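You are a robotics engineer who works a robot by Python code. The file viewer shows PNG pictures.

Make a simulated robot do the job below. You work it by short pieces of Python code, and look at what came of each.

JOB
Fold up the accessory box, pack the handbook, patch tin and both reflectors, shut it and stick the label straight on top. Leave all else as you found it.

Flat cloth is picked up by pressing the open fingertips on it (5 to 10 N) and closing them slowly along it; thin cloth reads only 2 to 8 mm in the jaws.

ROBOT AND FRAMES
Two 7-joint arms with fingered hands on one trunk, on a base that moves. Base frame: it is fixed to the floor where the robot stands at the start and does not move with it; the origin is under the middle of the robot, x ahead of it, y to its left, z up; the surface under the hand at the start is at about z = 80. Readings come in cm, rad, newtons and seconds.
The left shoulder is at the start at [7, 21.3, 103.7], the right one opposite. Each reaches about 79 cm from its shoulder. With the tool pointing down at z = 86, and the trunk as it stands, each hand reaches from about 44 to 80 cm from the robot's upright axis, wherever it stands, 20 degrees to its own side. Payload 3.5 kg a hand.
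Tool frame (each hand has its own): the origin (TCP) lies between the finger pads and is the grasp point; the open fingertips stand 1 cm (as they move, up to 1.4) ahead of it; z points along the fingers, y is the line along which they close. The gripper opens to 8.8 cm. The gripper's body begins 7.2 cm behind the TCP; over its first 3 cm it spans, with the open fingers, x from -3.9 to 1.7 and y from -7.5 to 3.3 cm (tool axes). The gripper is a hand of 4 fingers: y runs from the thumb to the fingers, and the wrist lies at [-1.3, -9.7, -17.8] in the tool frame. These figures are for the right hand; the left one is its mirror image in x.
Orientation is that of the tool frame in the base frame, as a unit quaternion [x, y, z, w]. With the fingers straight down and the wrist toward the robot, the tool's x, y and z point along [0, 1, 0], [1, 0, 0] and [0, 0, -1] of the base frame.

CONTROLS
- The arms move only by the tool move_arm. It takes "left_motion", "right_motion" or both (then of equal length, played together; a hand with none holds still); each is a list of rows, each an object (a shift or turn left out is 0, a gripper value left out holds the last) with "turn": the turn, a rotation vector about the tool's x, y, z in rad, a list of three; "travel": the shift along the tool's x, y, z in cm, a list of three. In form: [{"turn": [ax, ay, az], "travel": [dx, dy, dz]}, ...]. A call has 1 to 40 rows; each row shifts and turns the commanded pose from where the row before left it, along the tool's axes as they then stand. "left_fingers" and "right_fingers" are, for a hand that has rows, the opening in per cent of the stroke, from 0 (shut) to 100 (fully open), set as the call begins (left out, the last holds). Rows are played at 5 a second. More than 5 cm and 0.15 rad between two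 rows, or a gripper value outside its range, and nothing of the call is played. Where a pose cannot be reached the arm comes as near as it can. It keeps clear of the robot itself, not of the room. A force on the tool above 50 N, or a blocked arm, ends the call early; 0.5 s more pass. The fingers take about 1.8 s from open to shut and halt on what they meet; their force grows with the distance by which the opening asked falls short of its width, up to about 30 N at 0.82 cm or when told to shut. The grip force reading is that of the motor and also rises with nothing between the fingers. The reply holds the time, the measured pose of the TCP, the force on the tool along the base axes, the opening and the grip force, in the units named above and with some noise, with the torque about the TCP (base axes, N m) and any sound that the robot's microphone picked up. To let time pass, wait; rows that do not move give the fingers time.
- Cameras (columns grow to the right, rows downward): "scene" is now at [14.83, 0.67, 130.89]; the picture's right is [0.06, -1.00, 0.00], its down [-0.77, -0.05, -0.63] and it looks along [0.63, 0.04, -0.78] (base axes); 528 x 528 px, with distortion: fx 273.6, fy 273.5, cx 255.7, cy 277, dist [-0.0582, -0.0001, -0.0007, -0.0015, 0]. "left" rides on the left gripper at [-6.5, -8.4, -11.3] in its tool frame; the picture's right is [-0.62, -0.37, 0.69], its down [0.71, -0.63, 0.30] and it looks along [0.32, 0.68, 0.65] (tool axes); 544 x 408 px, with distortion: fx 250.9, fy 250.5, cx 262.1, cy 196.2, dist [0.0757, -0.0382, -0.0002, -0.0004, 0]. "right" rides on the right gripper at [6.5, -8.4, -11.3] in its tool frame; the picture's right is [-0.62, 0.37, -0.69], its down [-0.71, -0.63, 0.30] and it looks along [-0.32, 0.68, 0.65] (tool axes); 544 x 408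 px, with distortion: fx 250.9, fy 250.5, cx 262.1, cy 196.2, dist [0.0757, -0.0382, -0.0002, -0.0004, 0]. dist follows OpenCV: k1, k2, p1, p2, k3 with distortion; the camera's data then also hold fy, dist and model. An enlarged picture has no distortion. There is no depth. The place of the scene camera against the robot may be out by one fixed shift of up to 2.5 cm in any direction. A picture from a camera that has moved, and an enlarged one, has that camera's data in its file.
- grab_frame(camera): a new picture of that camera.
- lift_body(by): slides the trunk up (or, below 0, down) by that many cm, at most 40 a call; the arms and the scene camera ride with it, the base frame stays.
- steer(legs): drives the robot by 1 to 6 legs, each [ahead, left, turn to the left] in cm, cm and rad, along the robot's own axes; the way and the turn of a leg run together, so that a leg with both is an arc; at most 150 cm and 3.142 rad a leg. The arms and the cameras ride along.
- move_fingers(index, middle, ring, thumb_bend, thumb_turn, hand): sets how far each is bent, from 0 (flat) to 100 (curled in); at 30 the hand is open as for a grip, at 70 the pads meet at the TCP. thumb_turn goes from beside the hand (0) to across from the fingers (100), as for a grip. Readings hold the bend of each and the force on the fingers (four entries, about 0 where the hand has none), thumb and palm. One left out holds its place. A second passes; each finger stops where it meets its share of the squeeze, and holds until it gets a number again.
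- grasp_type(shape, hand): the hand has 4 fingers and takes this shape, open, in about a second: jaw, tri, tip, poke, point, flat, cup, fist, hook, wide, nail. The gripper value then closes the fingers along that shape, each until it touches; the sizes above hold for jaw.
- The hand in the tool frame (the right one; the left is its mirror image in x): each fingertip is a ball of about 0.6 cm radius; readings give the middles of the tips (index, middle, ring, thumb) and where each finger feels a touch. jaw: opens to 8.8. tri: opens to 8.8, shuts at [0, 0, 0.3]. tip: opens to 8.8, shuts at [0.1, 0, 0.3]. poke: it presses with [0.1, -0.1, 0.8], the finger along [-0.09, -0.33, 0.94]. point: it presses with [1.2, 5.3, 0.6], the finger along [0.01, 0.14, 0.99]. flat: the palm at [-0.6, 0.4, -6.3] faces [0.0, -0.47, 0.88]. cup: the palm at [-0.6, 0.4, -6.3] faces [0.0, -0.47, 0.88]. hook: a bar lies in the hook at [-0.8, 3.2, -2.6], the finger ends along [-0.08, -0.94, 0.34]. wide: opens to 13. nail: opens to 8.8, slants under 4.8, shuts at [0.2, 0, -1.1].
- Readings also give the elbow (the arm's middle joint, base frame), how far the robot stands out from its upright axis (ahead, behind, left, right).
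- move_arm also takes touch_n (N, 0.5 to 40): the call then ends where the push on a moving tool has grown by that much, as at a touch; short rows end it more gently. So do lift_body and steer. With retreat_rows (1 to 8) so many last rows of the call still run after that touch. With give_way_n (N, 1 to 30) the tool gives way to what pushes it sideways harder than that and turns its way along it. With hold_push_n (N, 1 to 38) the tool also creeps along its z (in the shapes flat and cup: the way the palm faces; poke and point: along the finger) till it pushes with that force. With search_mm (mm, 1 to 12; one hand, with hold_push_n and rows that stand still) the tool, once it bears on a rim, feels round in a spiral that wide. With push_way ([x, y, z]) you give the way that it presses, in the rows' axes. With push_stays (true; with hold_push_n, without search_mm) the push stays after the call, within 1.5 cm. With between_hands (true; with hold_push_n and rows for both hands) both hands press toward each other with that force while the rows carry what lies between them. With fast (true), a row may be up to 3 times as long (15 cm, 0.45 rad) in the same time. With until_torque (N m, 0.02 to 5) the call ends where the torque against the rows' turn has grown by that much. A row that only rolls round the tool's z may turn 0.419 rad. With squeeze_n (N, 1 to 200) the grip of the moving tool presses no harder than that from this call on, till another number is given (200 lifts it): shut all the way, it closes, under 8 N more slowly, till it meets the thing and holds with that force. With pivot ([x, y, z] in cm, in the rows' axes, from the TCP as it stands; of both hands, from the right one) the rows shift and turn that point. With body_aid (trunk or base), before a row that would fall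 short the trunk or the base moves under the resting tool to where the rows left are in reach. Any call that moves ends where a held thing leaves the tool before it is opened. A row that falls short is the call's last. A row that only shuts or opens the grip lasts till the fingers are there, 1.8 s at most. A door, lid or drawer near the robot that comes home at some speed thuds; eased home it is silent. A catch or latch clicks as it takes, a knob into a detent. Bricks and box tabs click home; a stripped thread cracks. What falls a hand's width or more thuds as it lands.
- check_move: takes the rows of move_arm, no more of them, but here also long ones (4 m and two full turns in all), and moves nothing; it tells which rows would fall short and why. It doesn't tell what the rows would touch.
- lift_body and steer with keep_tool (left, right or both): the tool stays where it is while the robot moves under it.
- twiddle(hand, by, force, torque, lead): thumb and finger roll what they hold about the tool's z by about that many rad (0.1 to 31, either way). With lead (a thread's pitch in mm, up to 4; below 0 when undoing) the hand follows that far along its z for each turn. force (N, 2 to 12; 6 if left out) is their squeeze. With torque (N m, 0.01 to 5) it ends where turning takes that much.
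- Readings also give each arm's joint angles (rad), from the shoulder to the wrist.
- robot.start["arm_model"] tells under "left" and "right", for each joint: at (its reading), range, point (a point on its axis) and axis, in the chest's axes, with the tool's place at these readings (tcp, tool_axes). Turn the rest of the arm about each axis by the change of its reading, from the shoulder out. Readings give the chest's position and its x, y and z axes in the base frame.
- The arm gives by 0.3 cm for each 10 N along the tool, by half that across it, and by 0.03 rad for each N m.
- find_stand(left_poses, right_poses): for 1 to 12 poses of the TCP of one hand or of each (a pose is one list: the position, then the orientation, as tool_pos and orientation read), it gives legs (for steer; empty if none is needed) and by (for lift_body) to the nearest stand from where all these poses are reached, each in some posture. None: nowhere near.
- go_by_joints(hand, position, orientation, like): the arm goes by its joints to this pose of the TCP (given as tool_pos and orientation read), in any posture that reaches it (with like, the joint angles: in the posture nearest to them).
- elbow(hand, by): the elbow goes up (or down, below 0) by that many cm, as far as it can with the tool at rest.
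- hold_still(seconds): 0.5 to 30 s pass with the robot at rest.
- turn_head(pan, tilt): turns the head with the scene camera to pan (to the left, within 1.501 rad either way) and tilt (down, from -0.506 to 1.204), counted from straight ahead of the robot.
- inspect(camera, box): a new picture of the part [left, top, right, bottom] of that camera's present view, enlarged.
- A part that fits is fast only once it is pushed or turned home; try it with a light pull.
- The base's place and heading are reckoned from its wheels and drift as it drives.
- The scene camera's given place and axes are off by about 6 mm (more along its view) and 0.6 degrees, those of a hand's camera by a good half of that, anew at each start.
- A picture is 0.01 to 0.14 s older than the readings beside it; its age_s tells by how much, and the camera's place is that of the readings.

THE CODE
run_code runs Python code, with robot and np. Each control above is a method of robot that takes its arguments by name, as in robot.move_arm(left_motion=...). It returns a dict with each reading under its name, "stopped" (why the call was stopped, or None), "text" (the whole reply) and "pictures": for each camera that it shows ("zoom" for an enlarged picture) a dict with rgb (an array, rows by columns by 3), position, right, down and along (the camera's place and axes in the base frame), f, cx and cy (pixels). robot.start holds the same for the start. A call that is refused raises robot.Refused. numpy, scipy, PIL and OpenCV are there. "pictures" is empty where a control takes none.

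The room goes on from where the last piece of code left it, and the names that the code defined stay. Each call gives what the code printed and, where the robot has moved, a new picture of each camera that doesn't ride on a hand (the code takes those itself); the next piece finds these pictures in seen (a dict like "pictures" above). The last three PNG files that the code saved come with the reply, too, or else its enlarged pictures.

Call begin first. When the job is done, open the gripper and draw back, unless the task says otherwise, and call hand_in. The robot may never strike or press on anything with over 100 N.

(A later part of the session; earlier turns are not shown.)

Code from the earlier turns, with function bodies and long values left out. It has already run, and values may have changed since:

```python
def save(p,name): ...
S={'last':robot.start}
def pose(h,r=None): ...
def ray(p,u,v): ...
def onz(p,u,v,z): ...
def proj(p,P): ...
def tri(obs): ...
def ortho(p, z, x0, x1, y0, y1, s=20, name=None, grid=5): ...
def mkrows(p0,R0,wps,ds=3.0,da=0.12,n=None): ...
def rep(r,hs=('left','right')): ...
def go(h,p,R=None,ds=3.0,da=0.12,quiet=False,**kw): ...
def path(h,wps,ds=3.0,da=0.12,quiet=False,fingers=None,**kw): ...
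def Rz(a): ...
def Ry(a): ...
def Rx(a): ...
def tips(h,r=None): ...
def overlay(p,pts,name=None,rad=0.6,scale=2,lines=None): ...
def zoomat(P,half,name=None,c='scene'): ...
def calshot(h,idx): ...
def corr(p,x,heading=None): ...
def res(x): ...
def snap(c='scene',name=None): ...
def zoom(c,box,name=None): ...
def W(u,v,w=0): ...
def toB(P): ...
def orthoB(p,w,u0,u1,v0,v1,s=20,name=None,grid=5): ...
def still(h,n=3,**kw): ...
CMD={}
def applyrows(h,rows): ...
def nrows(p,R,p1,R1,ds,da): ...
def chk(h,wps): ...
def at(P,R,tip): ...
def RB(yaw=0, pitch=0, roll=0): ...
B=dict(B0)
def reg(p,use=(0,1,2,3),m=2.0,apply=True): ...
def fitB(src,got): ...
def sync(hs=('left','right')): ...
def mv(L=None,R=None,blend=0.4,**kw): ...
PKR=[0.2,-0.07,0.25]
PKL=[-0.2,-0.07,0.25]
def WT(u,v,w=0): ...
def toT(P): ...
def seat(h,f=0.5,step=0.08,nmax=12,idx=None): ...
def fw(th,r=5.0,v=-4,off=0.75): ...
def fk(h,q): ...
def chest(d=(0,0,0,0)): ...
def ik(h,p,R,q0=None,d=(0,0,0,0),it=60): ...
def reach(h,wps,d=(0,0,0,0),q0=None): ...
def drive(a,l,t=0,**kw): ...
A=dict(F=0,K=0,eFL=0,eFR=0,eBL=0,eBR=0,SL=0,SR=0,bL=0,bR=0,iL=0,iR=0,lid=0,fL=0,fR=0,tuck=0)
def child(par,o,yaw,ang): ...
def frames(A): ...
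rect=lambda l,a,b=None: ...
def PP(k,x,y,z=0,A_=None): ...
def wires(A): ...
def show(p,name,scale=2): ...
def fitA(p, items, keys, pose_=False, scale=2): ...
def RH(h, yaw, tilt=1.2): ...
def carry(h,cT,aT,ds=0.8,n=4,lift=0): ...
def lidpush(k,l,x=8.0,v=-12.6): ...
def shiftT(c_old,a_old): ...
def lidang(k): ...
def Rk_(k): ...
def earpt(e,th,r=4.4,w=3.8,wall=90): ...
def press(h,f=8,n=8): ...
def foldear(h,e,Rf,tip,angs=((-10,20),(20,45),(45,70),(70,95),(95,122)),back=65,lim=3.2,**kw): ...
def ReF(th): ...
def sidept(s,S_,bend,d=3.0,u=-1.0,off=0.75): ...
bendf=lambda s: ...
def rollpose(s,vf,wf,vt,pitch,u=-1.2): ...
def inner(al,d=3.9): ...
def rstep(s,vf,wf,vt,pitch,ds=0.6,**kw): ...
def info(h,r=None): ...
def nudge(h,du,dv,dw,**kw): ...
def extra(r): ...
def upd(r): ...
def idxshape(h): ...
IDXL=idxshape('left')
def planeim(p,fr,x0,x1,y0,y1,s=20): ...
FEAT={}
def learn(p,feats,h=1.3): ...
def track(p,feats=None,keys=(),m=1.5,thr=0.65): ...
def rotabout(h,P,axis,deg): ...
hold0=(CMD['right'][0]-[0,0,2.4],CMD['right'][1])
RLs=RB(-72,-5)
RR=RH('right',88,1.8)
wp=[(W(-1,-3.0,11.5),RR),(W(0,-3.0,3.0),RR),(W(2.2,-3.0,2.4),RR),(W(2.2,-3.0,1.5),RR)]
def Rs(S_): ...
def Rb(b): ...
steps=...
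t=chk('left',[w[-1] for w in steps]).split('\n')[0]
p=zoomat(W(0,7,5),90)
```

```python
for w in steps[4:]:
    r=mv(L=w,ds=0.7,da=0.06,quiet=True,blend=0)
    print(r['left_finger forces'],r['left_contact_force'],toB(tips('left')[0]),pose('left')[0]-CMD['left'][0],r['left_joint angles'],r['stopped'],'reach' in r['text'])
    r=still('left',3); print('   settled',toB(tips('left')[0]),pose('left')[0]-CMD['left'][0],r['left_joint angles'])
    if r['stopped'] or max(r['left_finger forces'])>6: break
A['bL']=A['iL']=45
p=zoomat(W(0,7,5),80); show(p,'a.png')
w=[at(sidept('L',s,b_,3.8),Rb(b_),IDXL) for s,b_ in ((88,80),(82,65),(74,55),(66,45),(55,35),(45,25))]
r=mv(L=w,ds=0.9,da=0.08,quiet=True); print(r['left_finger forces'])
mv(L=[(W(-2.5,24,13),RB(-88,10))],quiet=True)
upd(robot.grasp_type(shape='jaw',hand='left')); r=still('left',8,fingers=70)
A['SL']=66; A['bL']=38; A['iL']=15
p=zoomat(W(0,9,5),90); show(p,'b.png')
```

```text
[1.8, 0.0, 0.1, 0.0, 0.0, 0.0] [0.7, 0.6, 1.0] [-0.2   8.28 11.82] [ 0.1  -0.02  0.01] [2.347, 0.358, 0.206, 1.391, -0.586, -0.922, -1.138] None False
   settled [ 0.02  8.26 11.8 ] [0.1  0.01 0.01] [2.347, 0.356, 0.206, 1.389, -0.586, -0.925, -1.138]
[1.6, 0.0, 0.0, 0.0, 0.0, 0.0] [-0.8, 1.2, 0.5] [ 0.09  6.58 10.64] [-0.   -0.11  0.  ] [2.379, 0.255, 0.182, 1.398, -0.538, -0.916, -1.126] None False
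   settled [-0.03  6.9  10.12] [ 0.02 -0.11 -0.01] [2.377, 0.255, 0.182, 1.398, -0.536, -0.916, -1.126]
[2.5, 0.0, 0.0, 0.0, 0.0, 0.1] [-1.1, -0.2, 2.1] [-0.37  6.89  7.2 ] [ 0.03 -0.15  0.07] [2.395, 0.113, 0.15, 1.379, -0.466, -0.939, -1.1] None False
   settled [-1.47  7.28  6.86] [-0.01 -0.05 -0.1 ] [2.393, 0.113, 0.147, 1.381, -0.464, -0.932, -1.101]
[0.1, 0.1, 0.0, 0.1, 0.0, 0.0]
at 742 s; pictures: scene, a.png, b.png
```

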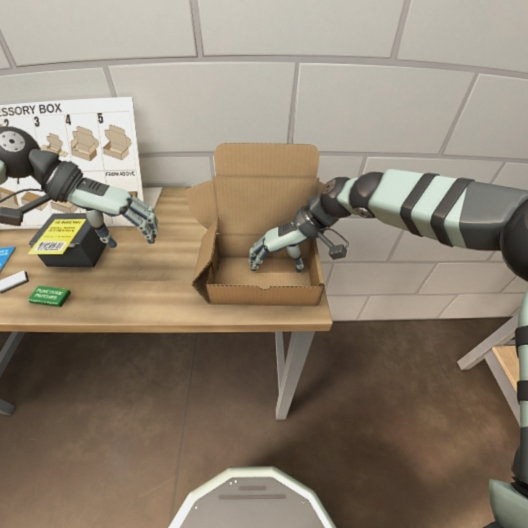

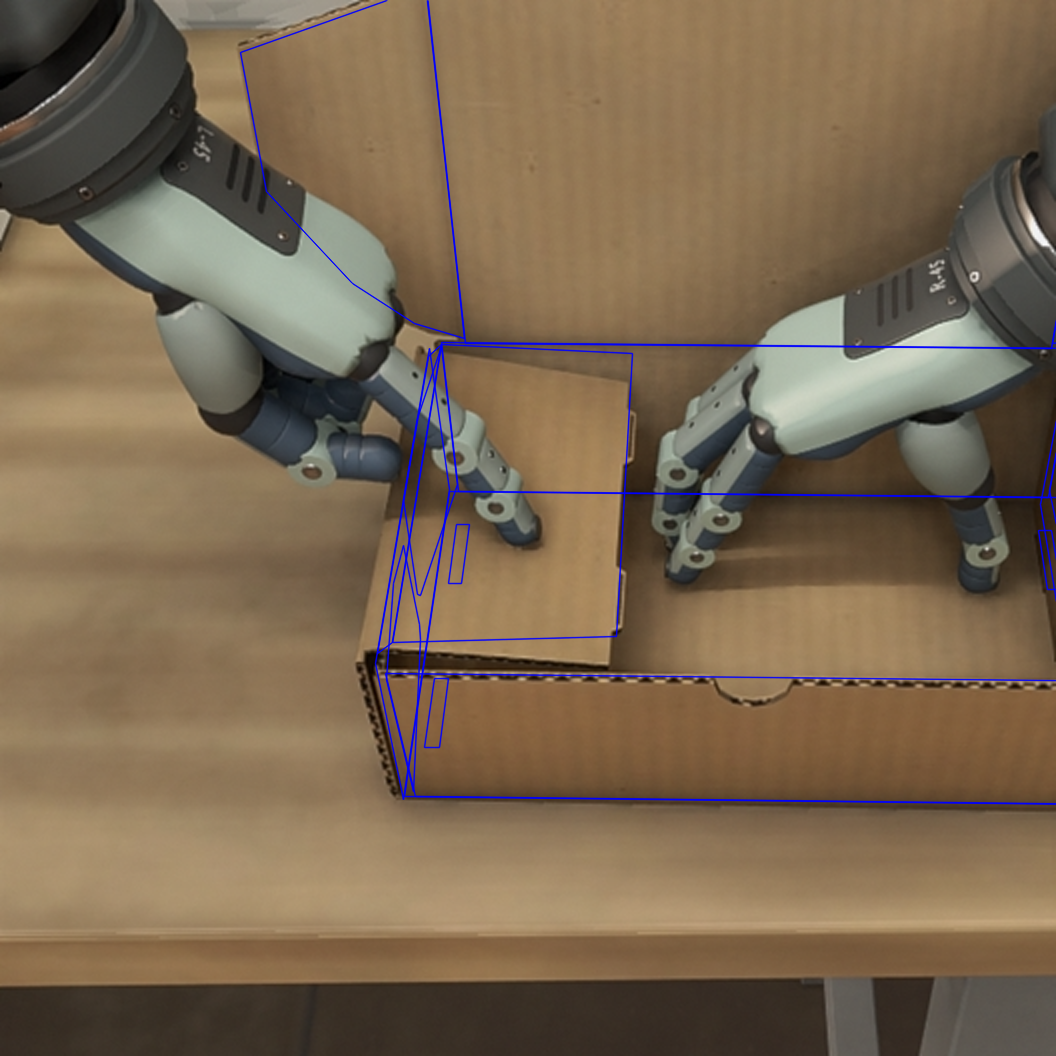

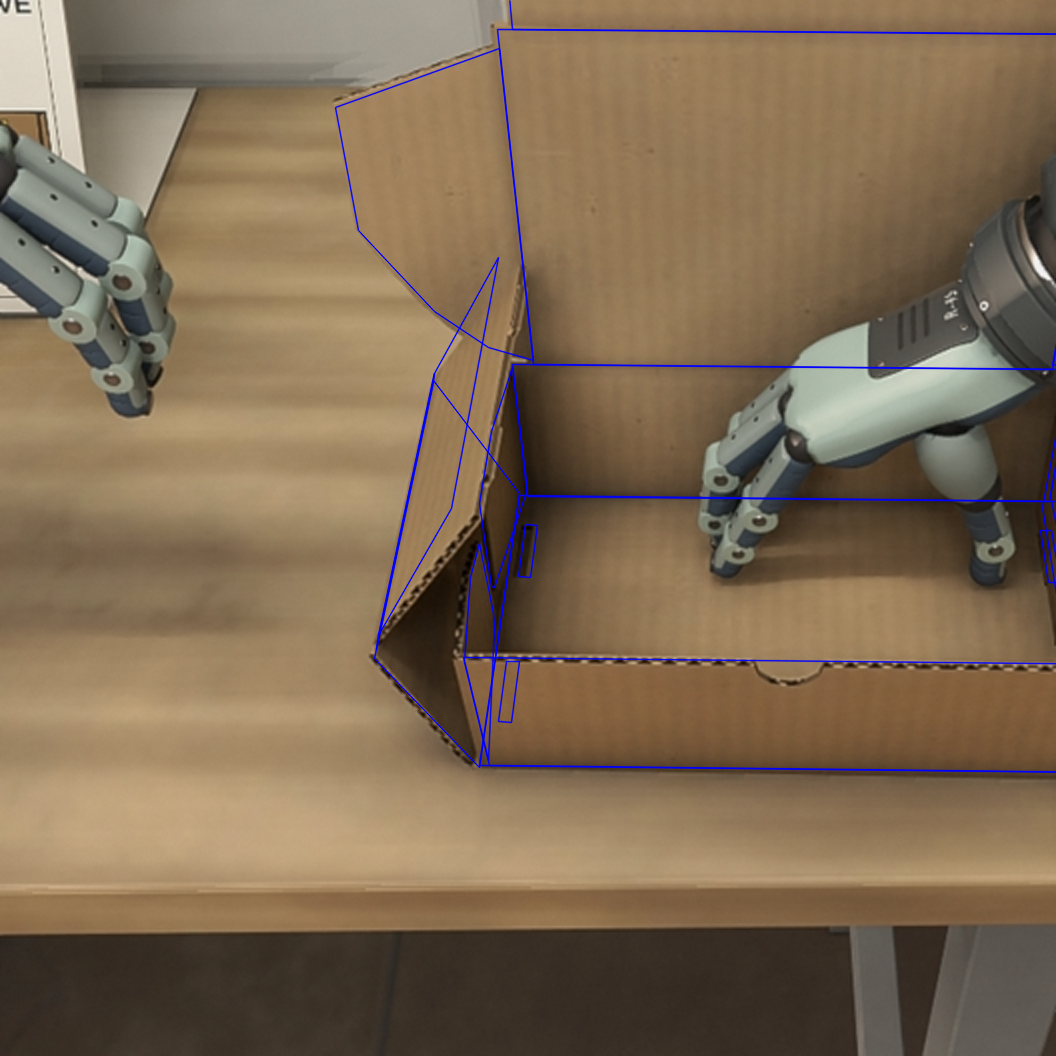

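```python
B['c']=W(0,0.12)
seq=[(14.5,12.5,21.5,18),(12.4,10.8,19.4,18),(9.5,10.5,16.5,18),(*inner(35),14.3,18),(*inner(15),13.0,18),(*inner(-5),12.0,18),(*inner(-25),11.7,15),(*inner(-40),11.66,12),(*inner(-53,4.0),11.66,8),(*inner(-63,4.1),11.66,5)]
t=chk('left',[rollpose('L',*q)[0] for q in seq]+[rollpose('L',*inner(-90),11.6,0)[0]]).split('\n')[0]; print(t)
if t.startswith('every'):
    rstep('L',*seq[0],ds=2,squeeze_n=14); still('left',2)
    for q in seq[1:]:
        r=rstep('L',*q)
        if r['stopped'] or max(r['left_finger forces'])>10: break
A['SL']=90; A['bL']=90; A['iL']=63
p=zoomat(W(0,8,4),60); show(p,'a.png'); pr=snap('right'); show(pr,'b.png')
```

```text
every row is in reach
70 [0.0, 0.1, 0.0, 0.0, 0.0, 0.0] [0.7, 0.5, 0.4] [-0.21 14.27 12.45] [-1.27 21.45 10.2 ]   []
70 [0.0, 0.1, 0.0, 0.1, 0.0, 0.1] [0.1, 0.4, 0.3] [-0.33 12.26 10.81] [-1.39 19.45  8.55]   []
70 [0.4, 0.0, 0.0, 0.0, 0.1, 0.0] [-0.5, 0.2, 0.7] [-0.08  9.4  10.57] [-1.14 16.59  8.31]   []
68 [0.0, 0.4, 0.1, 0.0, 0.0, 0.1] [-0.5, -0.1, 0.9] [-0.3   7.31  9.38] [-1.22 14.29  7.2 ]   []
62 [0.1, 0.7, 0.0, 0.0, 0.0, 0.0] [0.2, 0.2, 1.0] [-0.26  6.71  8.46] [-1.09 13.18  6.55]   []
55 [0.0, 1.2, 0.0, 0.0, 0.0, 0.0] [0.3, 0.3, 1.3] [-0.31  6.05  7.08] [-1.24 11.84  5.15]   []
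49 [0.1, 1.5, 0.1, 0.0, 0.1, 0.0] [-0.1, -0.6, 1.6] [-0.32  6.29  5.69] [-1.26 11.55  4.3 ]   []
43 [1.4, 1.0, 0.7, 0.1, 3.5, 0.0] [0.4, 0.3, 3.0] [-0.28  6.72  4.85] [-1.17 11.48  3.98]   []
37 [1.7, 0.8, 0.7, 0.1, 3.5, 0.0] [-1.4, 2.5, 4.2] [-0.25  7.32  4.18] [-1.24 11.47  3.56]   []
32 [2.2, 0.8, 0.0, 0.0, 6.2, 0.0] [-1.7, 3.4, 4.3] [-0.32  8.02  3.51] [-1.14 11.47  3.27]   []
at 758 s; pictures: scene, a.png, b.png
```

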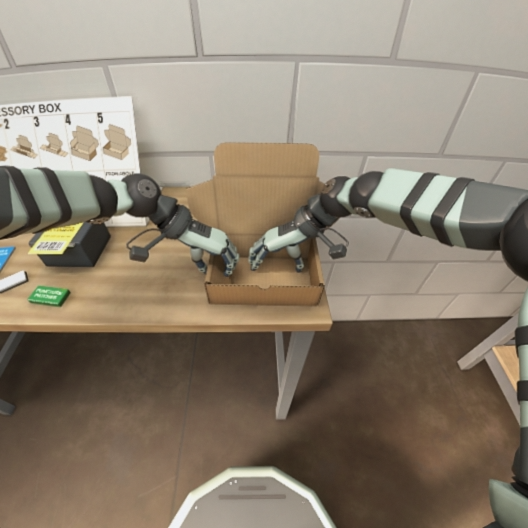

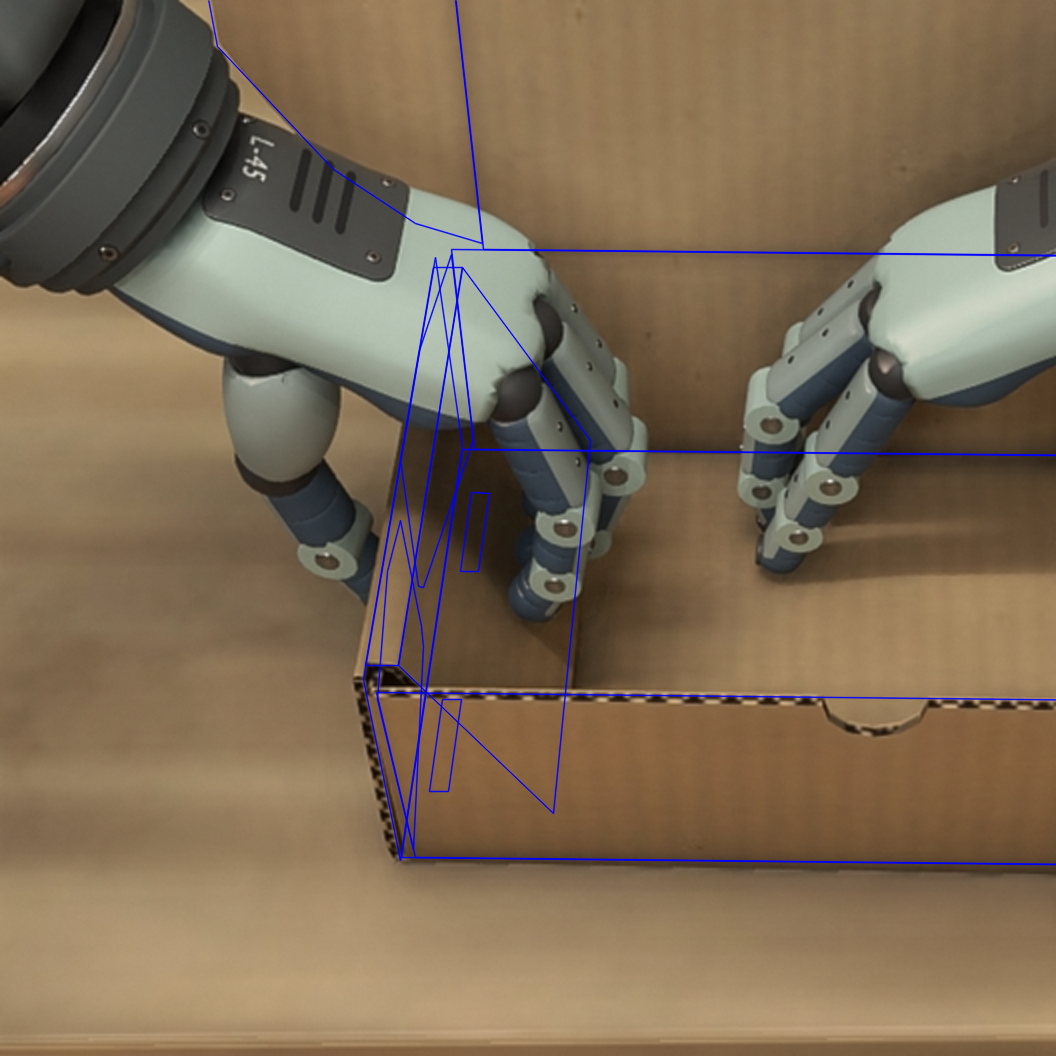

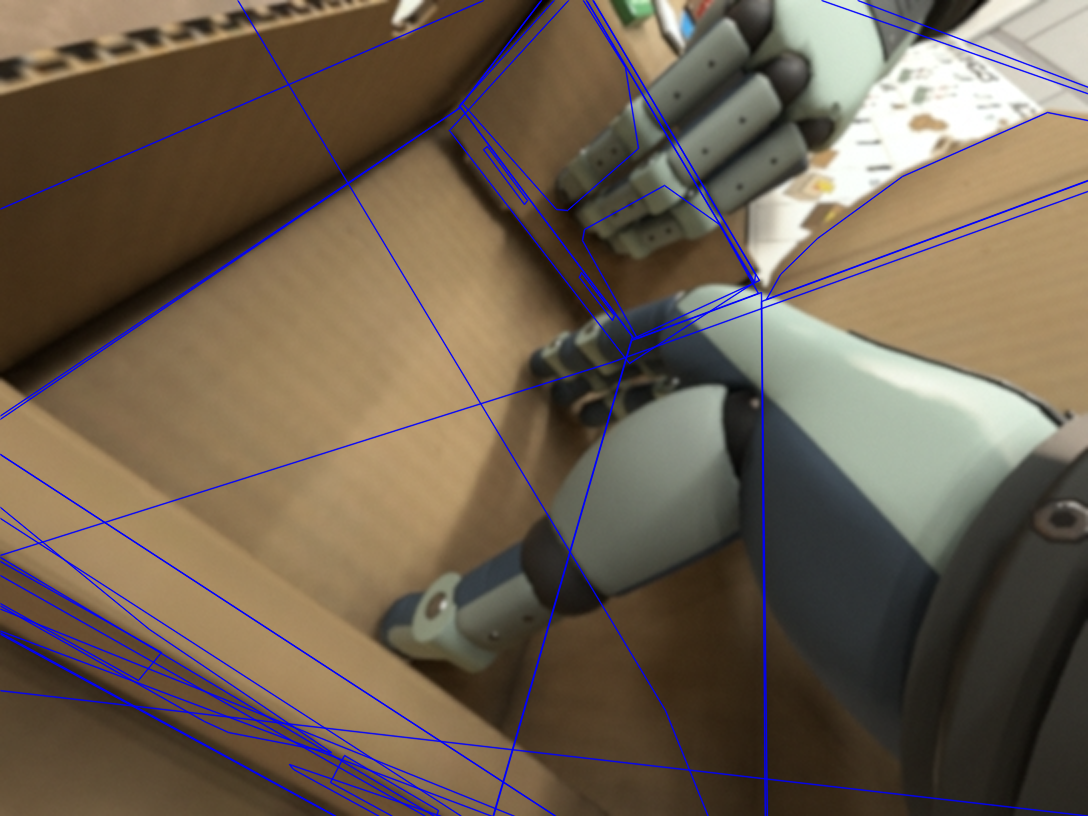

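```python
r=rstep('L',*inner(-72,4.2),11.7,3)
def balance(h,n=1):
    for i in range(n):
        F=np.array(S['last'][h+'_contact_force'])@Rz(B['a'])
        nudge(h,0,float(np.clip(F[1]*0.035,-.2,.2)),float(np.clip(F[2]*0.045,-.25,.25)))
for sq in (10,14,18,22,26):
    r=still('left',3,fingers=0,squeeze_n=sq); info('left'); balance('left',2)
    if S['last']['left_width']<0.95: break
p=zoomat(W(0,8,4),60); show(p,'a.png'); pr=zoomat(W(0,10,1),60,'b.png',c='right')
```

```text
26 [3.7, 1.6, 0.4, 0.1, 8.9, 0.0] [0.4, 3.6, 0.6] [-0.29  8.29  2.89] [-1.2  11.53  2.84]   []
left 2.17 [3.5, 1.7, 0.8, 0.1, 8.7, 0.0] [-0.4, 2.1, 1.6] [-0.27  8.27  2.93] [-1.18 11.5   2.89]   []
left 2.15 [3.5, 1.7, 1.0, 0.0, 7.7, 0.0] [1.0, 0.3, 0.9] [-0.3   8.28  2.94] [-1.21 11.52  2.9 ]   []
left 2.15 [3.5, 1.6, 0.9, 0.0, 7.5, 0.0] [1.4, 1.4, 1.3] [-0.31  8.28  2.94] [-1.22 11.52  2.9 ]   []
left 1.89 [5.1, 3.4, 1.0, 0.0, 11.9, 0.0] [0.4, 2.3, 1.9] [-0.36  8.4   3.03] [-1.15 11.56  3.  ]   []
left 1.89 [5.2, 3.5, 1.2, 0.1, 11.7, 0.0] [0.7, 1.2, 0.0] [-0.18  8.37  2.82] [-1.01 11.4   2.83]   []
left 1.89 [5.9, 3.5, 1.6, 0.1, 10.3, 0.0] [1.5, -0.8, 0.2] [-0.23  8.42  2.84] [-1.06 11.45  2.85]   []
left 1.79 [8.2, 4.6, 1.8, 0.0, 14.0, 0.0] [1.1, -1.9, -0.1] [-0.28  8.52  2.91] [-1.16 11.42  2.88]   []
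left 1.78 [8.0, 4.5, 1.7, 0.1, 14.2, 0.0] [1.9, -1.6, -0.5] [-0.28  8.52  2.92] [-1.17 11.42  2.87]   []
left 1.75 [7.9, 4.5, 1.5, 0.1, 15.8, 0.0] [2.6, 0.1, 0.3] [-0.29  8.57  2.92] [-1.26 11.53  2.92]   []
left 1.62 [9.1, 4.2, 1.0, 0.0, 17.6, 0.0] [3.1, 2.3, 0.4] [-0.33  8.76  3.02] [-1.31 11.43  2.95]   []
left 1.58 [9.6, 4.5, 1.1, 0.1, 17.0, 0.0] [2.4, 1.2, 0.5] [-0.37  8.94  3.03] [-1.3  11.48  2.95]   []
left 1.57 [9.5, 4.3, 1.1, 0.0, 17.0, 0.0] [2.2, 1.4, -0.8] [-0.41  8.94  3.1 ] [-1.29 11.38  2.87]   []
left 0.96 [10.7, 4.4, 0.1, 0.0, 20.1, 0.1] [0.8, 4.3, 0.6] [-0.35  9.52  3.  ] [-1.31 11.21  2.99]   []
left 0.88 [12.8, 5.8, 0.2, 0.1, 20.4, 0.0] [1.6, 0.8, -0.1] [-0.29  9.61  3.1 ] [-1.15 11.29  3.17]   []
left 0.88 [14.2, 5.4, 0.0, 0.0, 21.1, 0.0] [2.0, 1.0, -0.1] [-0.31  9.52  2.97] [-1.38 11.24  3.03]   []
at 772 s; pictures: scene, a.png, b.png
```

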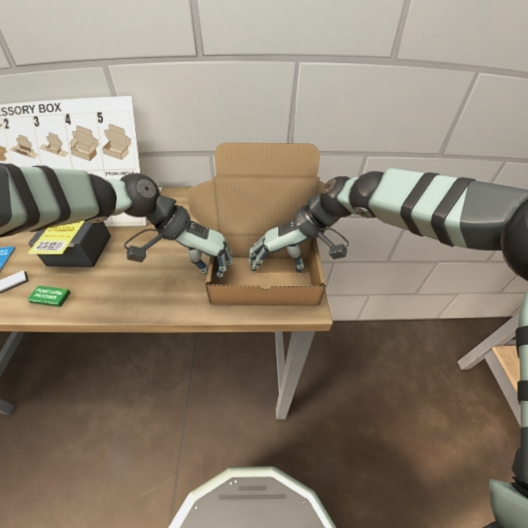

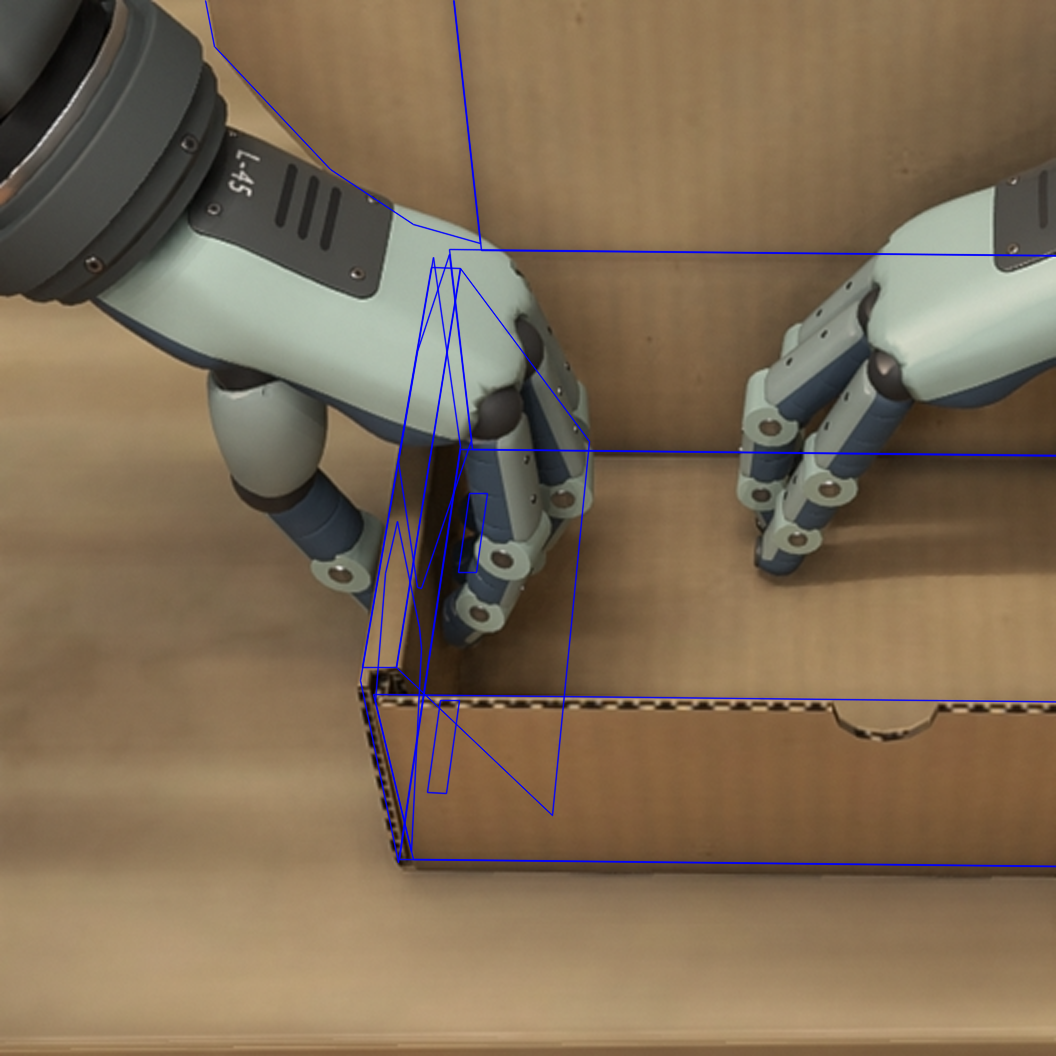

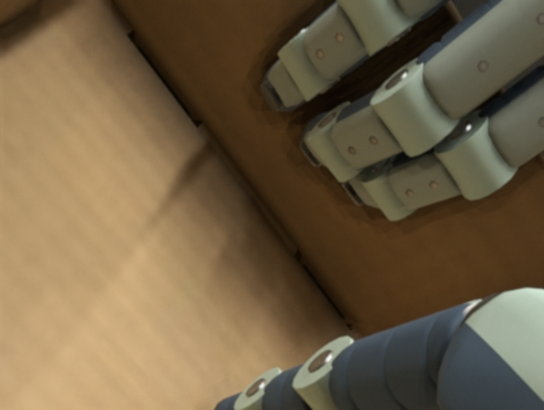

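```python
for i in range(4):
    nudge('left',0,0,-0.2)
    if S['last']['left_contact_force'][2]>5: break
r=still('left',4,squeeze_n=10,fingers=0); info('left')
r=still('left',4,fingers=14); info('left')
r=still('left',4,fingers=25); info('left')
r=still('left',4,fingers=45); info('left')
mv(L=[(CMD['left'][0]+[0,0,7],None),(W(-5,24,13),RB(-70))],quiet=True)
A['iL']=90; A['eFL']=A['eBL']=90
pr=zoomat(W(0,10,1),70,'b.png',c='right')
mv(R=[(CMD['right'][0]+[0,0,1.5],None),(W(-1,-3,3),RR),(W(-1.5,-3,11),RR),(W(-5,-24,13),RB(70))],quiet=True)
p=zoomat(W(0,0,7),105); show(p,'a.png'); save(p,'c.png')
```

```text
left 0.89 [12.0, 5.6, 0.1, 0.0, 21.2, 0.0] [-0.6, 4.0, 0.0] [-0.34  9.53  2.96] [-1.41 11.26  3.01]   []
left 0.83 [15.5, 5.0, 0.0, 0.1, 22.2, 0.1] [3.2, 1.2, 1.2] [-0.41  9.51  3.02] [-1.36 11.14  2.89]   []
left 0.84 [13.2, 5.3, 0.0, 0.0, 21.5, 0.0] [-1.7, 3.8, 3.5] [-0.41  9.59  3.05] [-1.17 11.21  3.01]   []
   >> 776.5 heard: click, click
left 0.93 [12.0, 6.1, 0.0, 0.0, 23.4, 0.0] [0.8, 4.6, 7.6] [-0.42  9.42  3.05] [-1.34 11.23  2.92]   ['heard: click, click']
left 1.1 [3.9, 1.6, 0.1, 0.0, 8.5, 0.0] [-1.4, 3.8, 7.1] [-0.42  9.47  3.  ] [-1.26 11.16  2.83]   []
   >> 780.4 heard: click, click, click, click
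left 1.02 [0.2, 0.0, 0.0, 0.0, 0.3, 0.1] [-0.7, 0.5, 0.2] [-0.11  9.37  2.76] [-1.   11.58  2.65]   ['heard: click, click, click, click']
   >> 781.8 heard: click, click
left 2.06 [0.1, 0.1, 0.0, 0.0, 0.1, 0.1] [0.0, 0.0, -0.3] [-0.19  8.6   2.8 ] [-1.03 12.04  2.57]   ['heard: click, click']
left 3.85 [0.0, 0.0, 0.0, 0.1, 0.0, 0.0] [0.5, -0.4, -0.5] [-0.2   7.87  2.73] [-1.07 13.07  2.63]   []
at 790 s; pictures: scene, b.png, a.png, c.png
```

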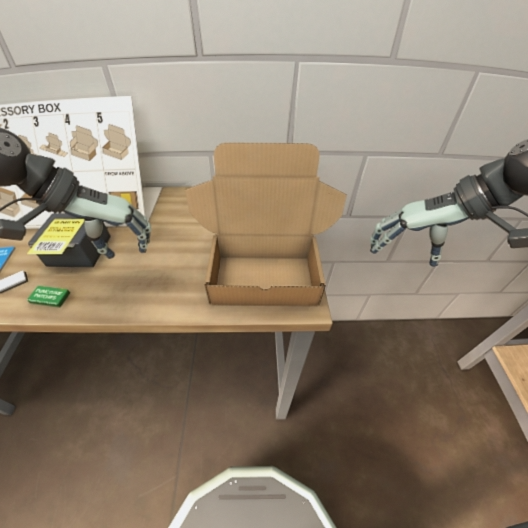

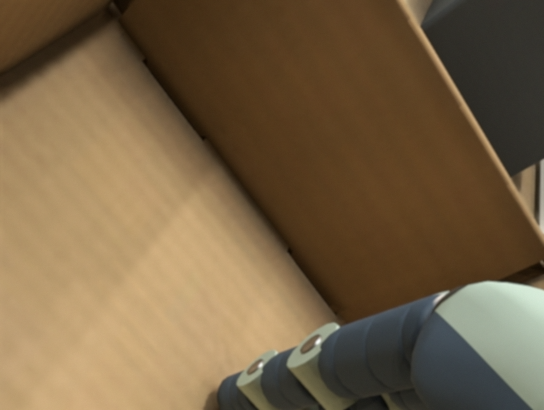

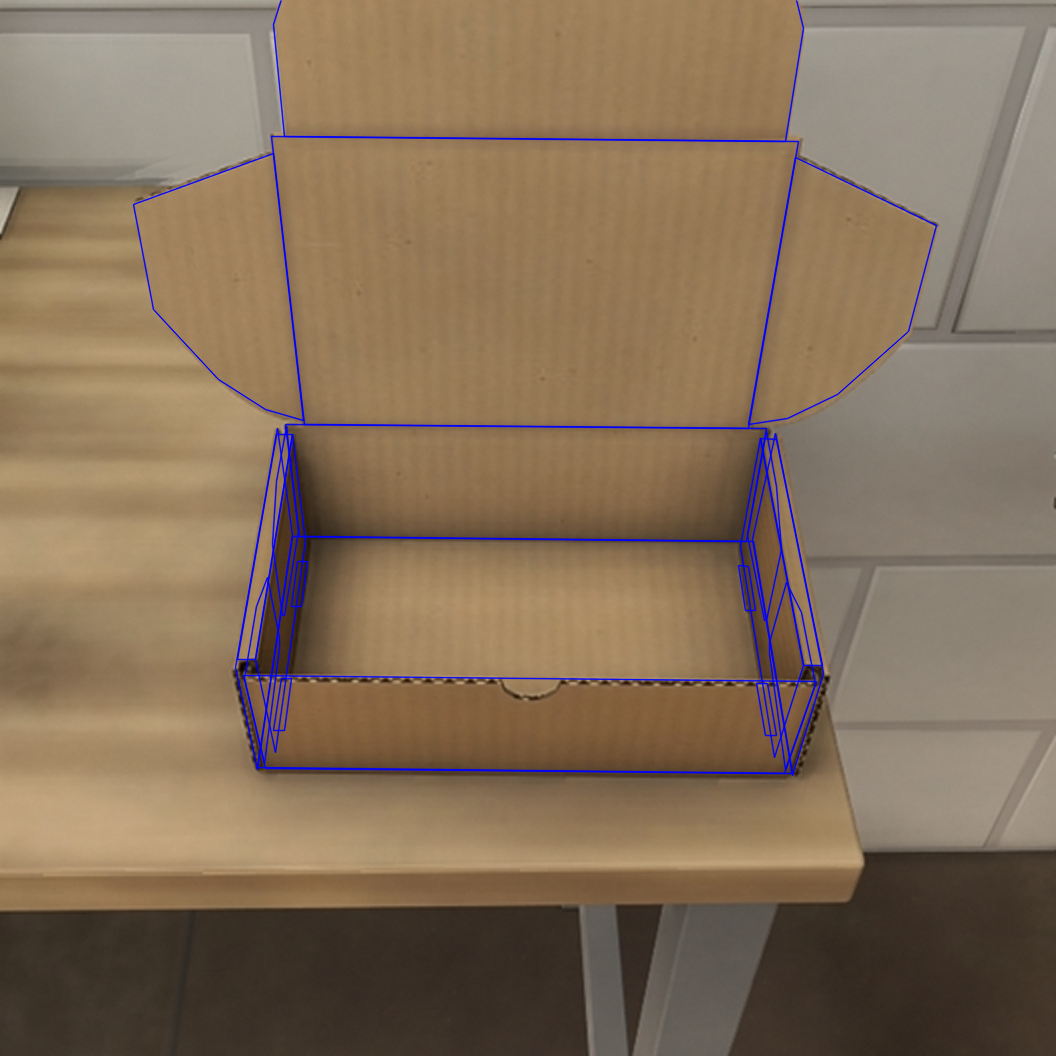

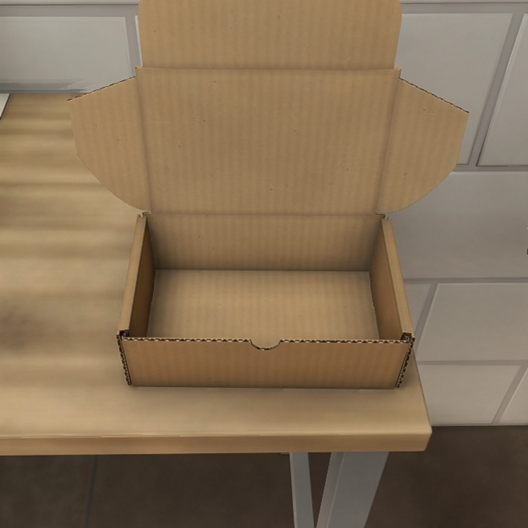

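```python
upd(robot.grasp_type(shape='poke',hand='left')); upd(robot.grasp_type(shape='poke',hand='right')); upd(robot.hold_still(seconds=1.5))
print(S['last']['left_fingertips'][0],S['last']['right_fingertips'][0])
RL=RB(-70); RR=RB(70)
mv(L=[at(W(-0.5,10.35,10),RL,PKL)],R=[at(W(-0.5,-10.35,10),RR,PKR)],quiet=True)
mv(L=[at(W(-0.5,10.35,8.0),RL,PKL)],R=[at(W(-0.5,-10.35,8.0),RR,PKR)],ds=1,quiet=True)
for h in ('left','right'):
    for i in range(14):
        r=mv(**{h[0].upper():[(CMD[h][0]-[0,0,0.12],None)]},quiet=True,blend=0)
        f=r[h+'_finger forces'][0]
        print(h,f,toB(tips(h)[0]))
        if f>9: break
mv(L=[at(W(-0.5,10.35,10),RL,PKL)],R=[at(W(-0.5,-10.35,10),RR,PKR)],ds=0.4,quiet=True)
```

```text
[-0.19, -0.06, 0.11] [0.17, -0.04, 0.32]
left 0.0 [-0.51 10.2   7.72]
left 0.0 [-0.61 10.22  7.68]
left 0.0 [-0.61 10.17  7.59]
left 0.0 [-0.59 10.09  7.52]
left 0.5 [-0.49 10.22  7.35]
left 1.8 [-0.51 10.13  7.25]
left 3.5 [-0.5  10.21  7.26]
left 5.0 [-0.67 10.27  7.34]
left 7.5 [-0.47 10.29  7.23]
left 8.9 [-0.6  10.24  7.22]
left 11.2 [-0.54 10.34  7.1 ]
right 0.0 [ -0.39 -10.43   7.82]
right 0.1 [ -0.41 -10.38   7.82]
right 0.0 [ -0.36 -10.44   7.49]
right 0.0 [ -0.52 -10.28   7.43]
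right 1.7 [ -0.41 -10.32   7.39]
right 2.8 [ -0.39 -10.3    7.39]
right 4.4 [ -0.4  -10.3    7.38]
right 9.1 [ -0.53 -10.35   7.38]
at 814 s; pictures: scene
```

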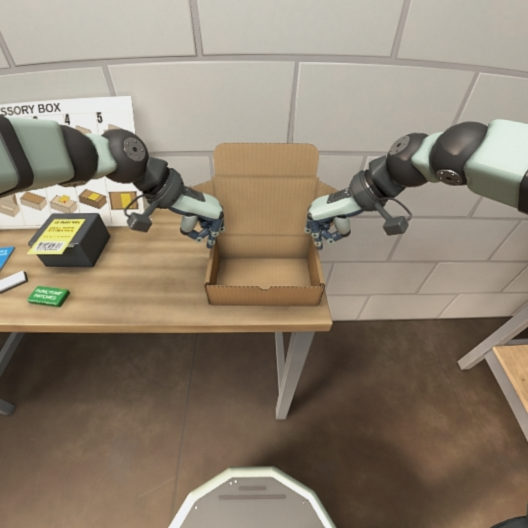

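```python
mv(L=[(W(-5,24,14),RB(-50))],R=[(W(-5,-24,14),RB(50))],quiet=True)
upd(robot.grasp_type(shape='jaw',hand='left')); upd(robot.grasp_type(shape='jaw',hand='right'))
p=zoomat(W(0,0,7),105)
A['tuck']=0
fitA(p,[('floor',-6.8,-10.88,797,774),('floor',-6.8,10.88,258,770),('F',6.55,0,531,681),('lid',13.03,9.75,270,133),('lid',13.03,-9.75,802,138),('K',6.45,0,526,426)],['F','K','lid'],pose_=True)
FEAT.clear(); learn(p,[('F',5.9,0),('F',0.3,10.4),('F',0.3,-10.4),('F',6.3,10.4),('F',6.3,-10.4)],h=1.2)
r=upd(robot.steer(legs=[[-8,0,0]])); print(r['robot x, y, heading'],r['stopped']); sync()
c_old=B['c'].copy(); a_old=B['a']
p=zoomat(W(0,0,7),100); track(p,thr=0.75); shiftT(c_old,a_old)
RG=RB(0)
wp=[(W(-8,-10,13),RB(25)),(W(-7,-3,11),RG),(W(-7,-3,4.9),RG)]
t=chk('right',wp).split('\n')[0]; print(t)
if t.startswith('every'):
    mv(R=wp,ds=2,rf=45)
    r=still('right',8,fingers=0,squeeze_n=7); info('right')
    carry('right',(-6.0,-5.5),1.0)
    r=still('right',5,fingers=45)
    mv(R=[(CMD['right'][0]+[0,0,7],None),(W(-8,-24,14),RB(40))],quiet=True)
    p=zoomat(W(0,0,7),100); track(p,thr=0.75); show(p,'a.png')
```

```text
{'F': 84.4, 'K': 85.2, 'lid': 0.1} {'c': array([ 54.9 , -25.19,  80.05]), 'a': np.float64(-4.500405277628018)} res 0.17
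[-7.16, -18.41, -0.062] None
F 5.9 0 0.97 0.1 -0.05 | F 0.3 10.4 0.95 0.2 -0.1 | F 0.3 -10.4 0.99 0.15 0.0 | F 6.3 10.4 0.92 0.05 -0.05 | F 6.3 -10.4 0.94 0.05 0.0 | 
{} {'c': array([ 55.  , -25.16,  80.05]), 'a': np.float64(-4.443522862312706)} res 0.04
every row is in reach
right pos [ 48.17 -27.71  85.1 ] q [0.734, 0.679, -0.001, 0.001] F [ 0.3  0.1 -0.3] w 3.93 ff [0.1, 0.0, 0.0, 0.0, 0.1, 0.0]
   err right [ 0.39 -0.1   0.15] B [-6.61 -3.07  5.05]
right 0.04 [4.4, 0.0, 1.4, 0.0, 6.1, 0.0] [0.8, -0.2, 0.2] [-6.2  -3.93  4.94] [-7.61 -3.09  4.81]   []
right pos [ 49.02 -22.31  85.17] q [0.719, 0.695, 0.0, 0.001] F [ 0.  -1.   0.7] w 0.04 ff [5.9, 0.0, 0.4, 0.1, 6.5, 0.0]
   err right [ 0.07 -0.01  0.16] B [-6.77 -3.03  5.12]
F 5.9 0 0.91 0.45 0.0 | F 0.3 10.4 0.9 -0.6 0.0 | F 0.3 -10.4 0.82 1.5 0.55 | F 6.3 10.4 0.61 -0.65 0.1 | F 6.3 -10.4 0.85 1.3 0.5 | 
{} {'c': array([ 56.26, -20.13,  80.05]), 'a': np.float64(-6.88914389791007)} res 0.1
at 836 s; pictures: scene, a.png
```

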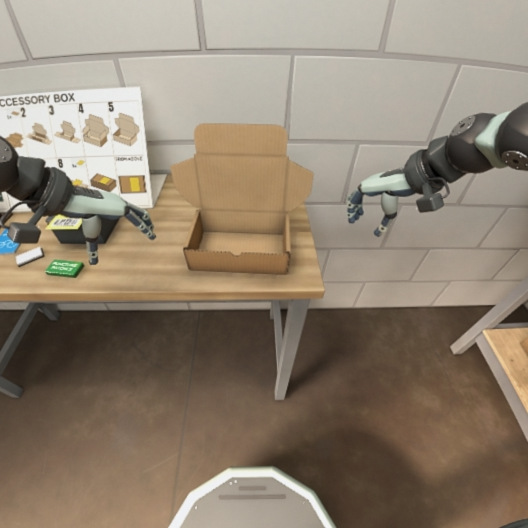

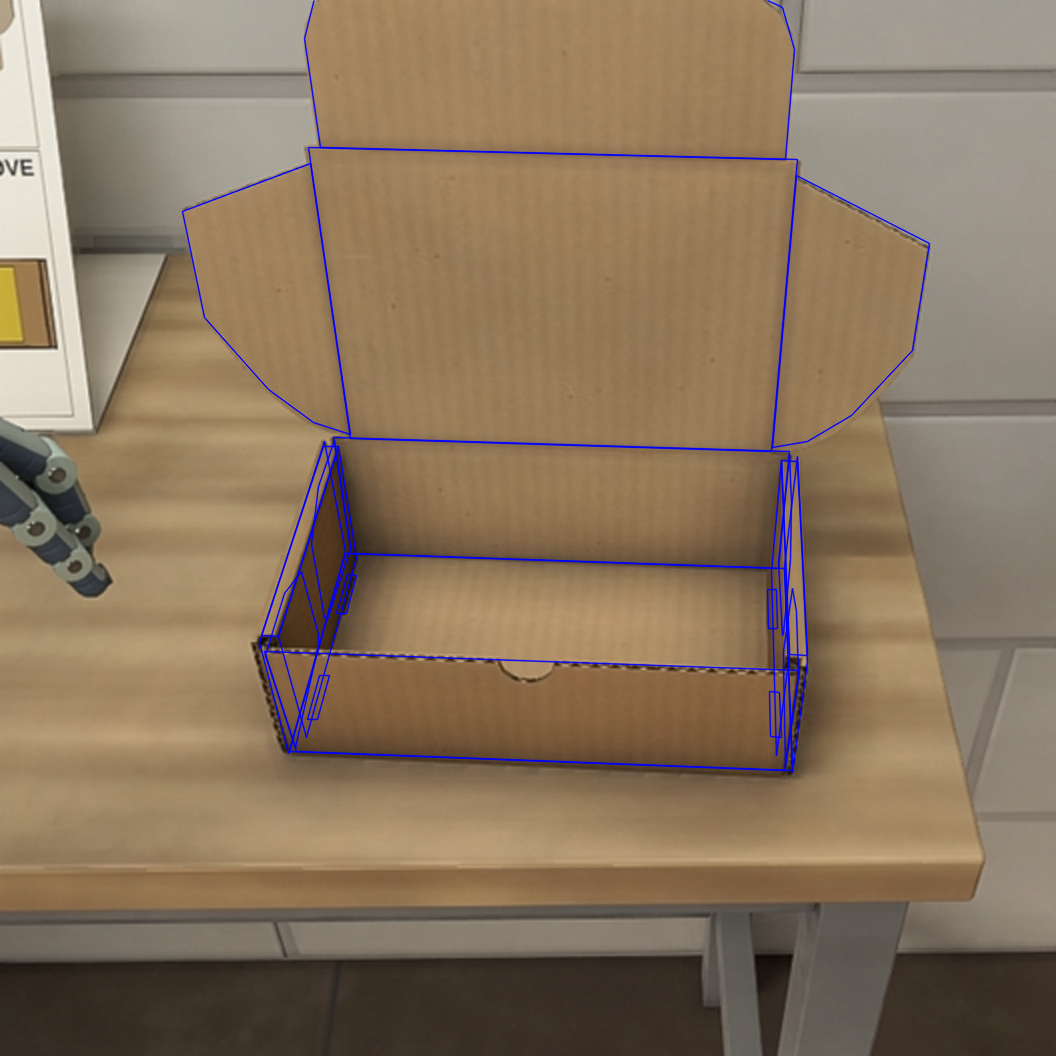

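```python
def tuckpose(beta,th,pitch,v=-5.5,x=4.65):
    A_=dict(A); A_['K']=85.5; A_['lid']=beta; A_['tuck']=th
    R=RB(0,pitch)
    return at(PP('tuck',x,v,0,A_),R,[0,0,0.3])
TP=[(0,0,5),(7,5,12),(10,14,18),(10,28,28),(10,42,38),(9,56,48),(8,70,57),(8,84,65),(8,96,71)]
w0=tuckpose(*TP[0])
wp=[(W(-6,-16,27),RB(20)),(w0[0]+[0,0,3.5],w0[1]),w0]
print(chk('right',wp+[tuckpose(*q) for q in TP[1:]]).split('\n')[0])
print(reach('right',wp+[tuckpose(*q) for q in TP[1:]]))
RL=RH('left',-85,1.8)
wl=[(W(-2,3.3,11),RL),(W(-2,3.3,1.8),RL)]
print(chk('left',wl).split('\n')[0])
```

```text
right hand would fall short: row 2, 3 (row 2: the arm is stretched; short by 3.2 cm and 0.07 rad; another posture of the arm reaches the last pose; with body_aid the robot looks for a place from which the rows are in reach)
([0.0, 4.6, 1.1, 0.0, 0.0, 0.0, 0.0, 0.0, 0.0, 0.0, 0.0], array([ 2.29, -0.37,  0.52,  1.62,  1.37,  1.  ,  0.92]))
every row is in reach
at 836 s; pictures: scene
```

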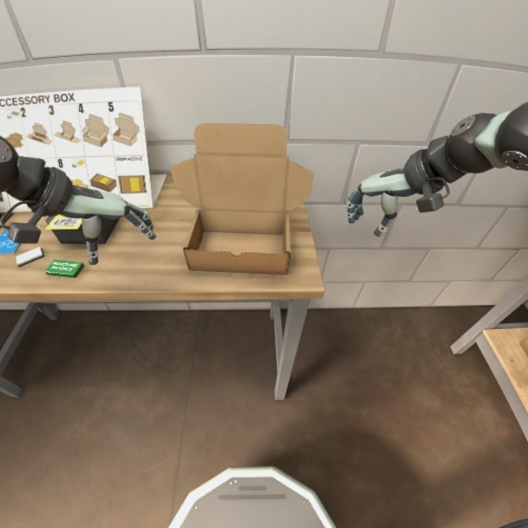

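```python
r=upd(robot.lift_body(by=5)); sync()
TP=[(0,0,15),(7,5,18),(10,14,22),(10,28,30),(10,42,39),(9,56,48),(8,70,57),(8,84,65),(8,96,71)]
w0=tuckpose(*TP[0])
wp=[(W(-6,-16,27),RB(20,5)),(w0[0]+[-0.5,0,3.5],w0[1]),w0]
t=chk('right',wp+[tuckpose(*q) for q in TP[1:]]).split('\n')[0]; t2=chk('left',wl).split('\n')[0]; print(t,t2)
if t.startswith('every') and t2.startswith('every'):
    mv(L=wl[:1],lf=100,quiet=True); mv(L=wl[1:],ds=1.5,quiet=True); press('left',14,8)
    mv(R=wp[:2],rf=50,quiet=True); still('right',2); mv(R=wp[2:],ds=1)
    r=still('right',8,fingers=0,squeeze_n=14); info('right')
    p=zoomat(W(0,0,14),130); show(p,'a.png'); pr=snap('right'); show(pr,'b.png')
```

```text
every row is in reach every row is in reach
left pos [ 54.77 -16.59  81.06] q [1.0, -0.016, 0.005, 0.018] F [-1.4  3.7 14. ] w 8.64 ff [0.0, 9.0, 0.1, 0.0, 5.0, 0.0]
right pos [ 63.78 -26.36 104.53] q [0.74, 0.66, 0.085, 0.097] F [ 0.3 -0.5 -0.6] w 4.28 ff [0.0, 0.0, 0.1, 0.0, 0.0, 0.1]
   err right [-0.25  0.25 -0.02] B [ 8.22 -5.28 24.48]
right 0.0 [9.6, 1.5, 3.3, 0.1, 15.1, 0.1] [-0.4, 0.8, 1.0] [ 8.39 -6.15 24.42] [ 7.41 -5.34 24.02]   []
at 855 s; pictures: scene, a.png, b.png
```

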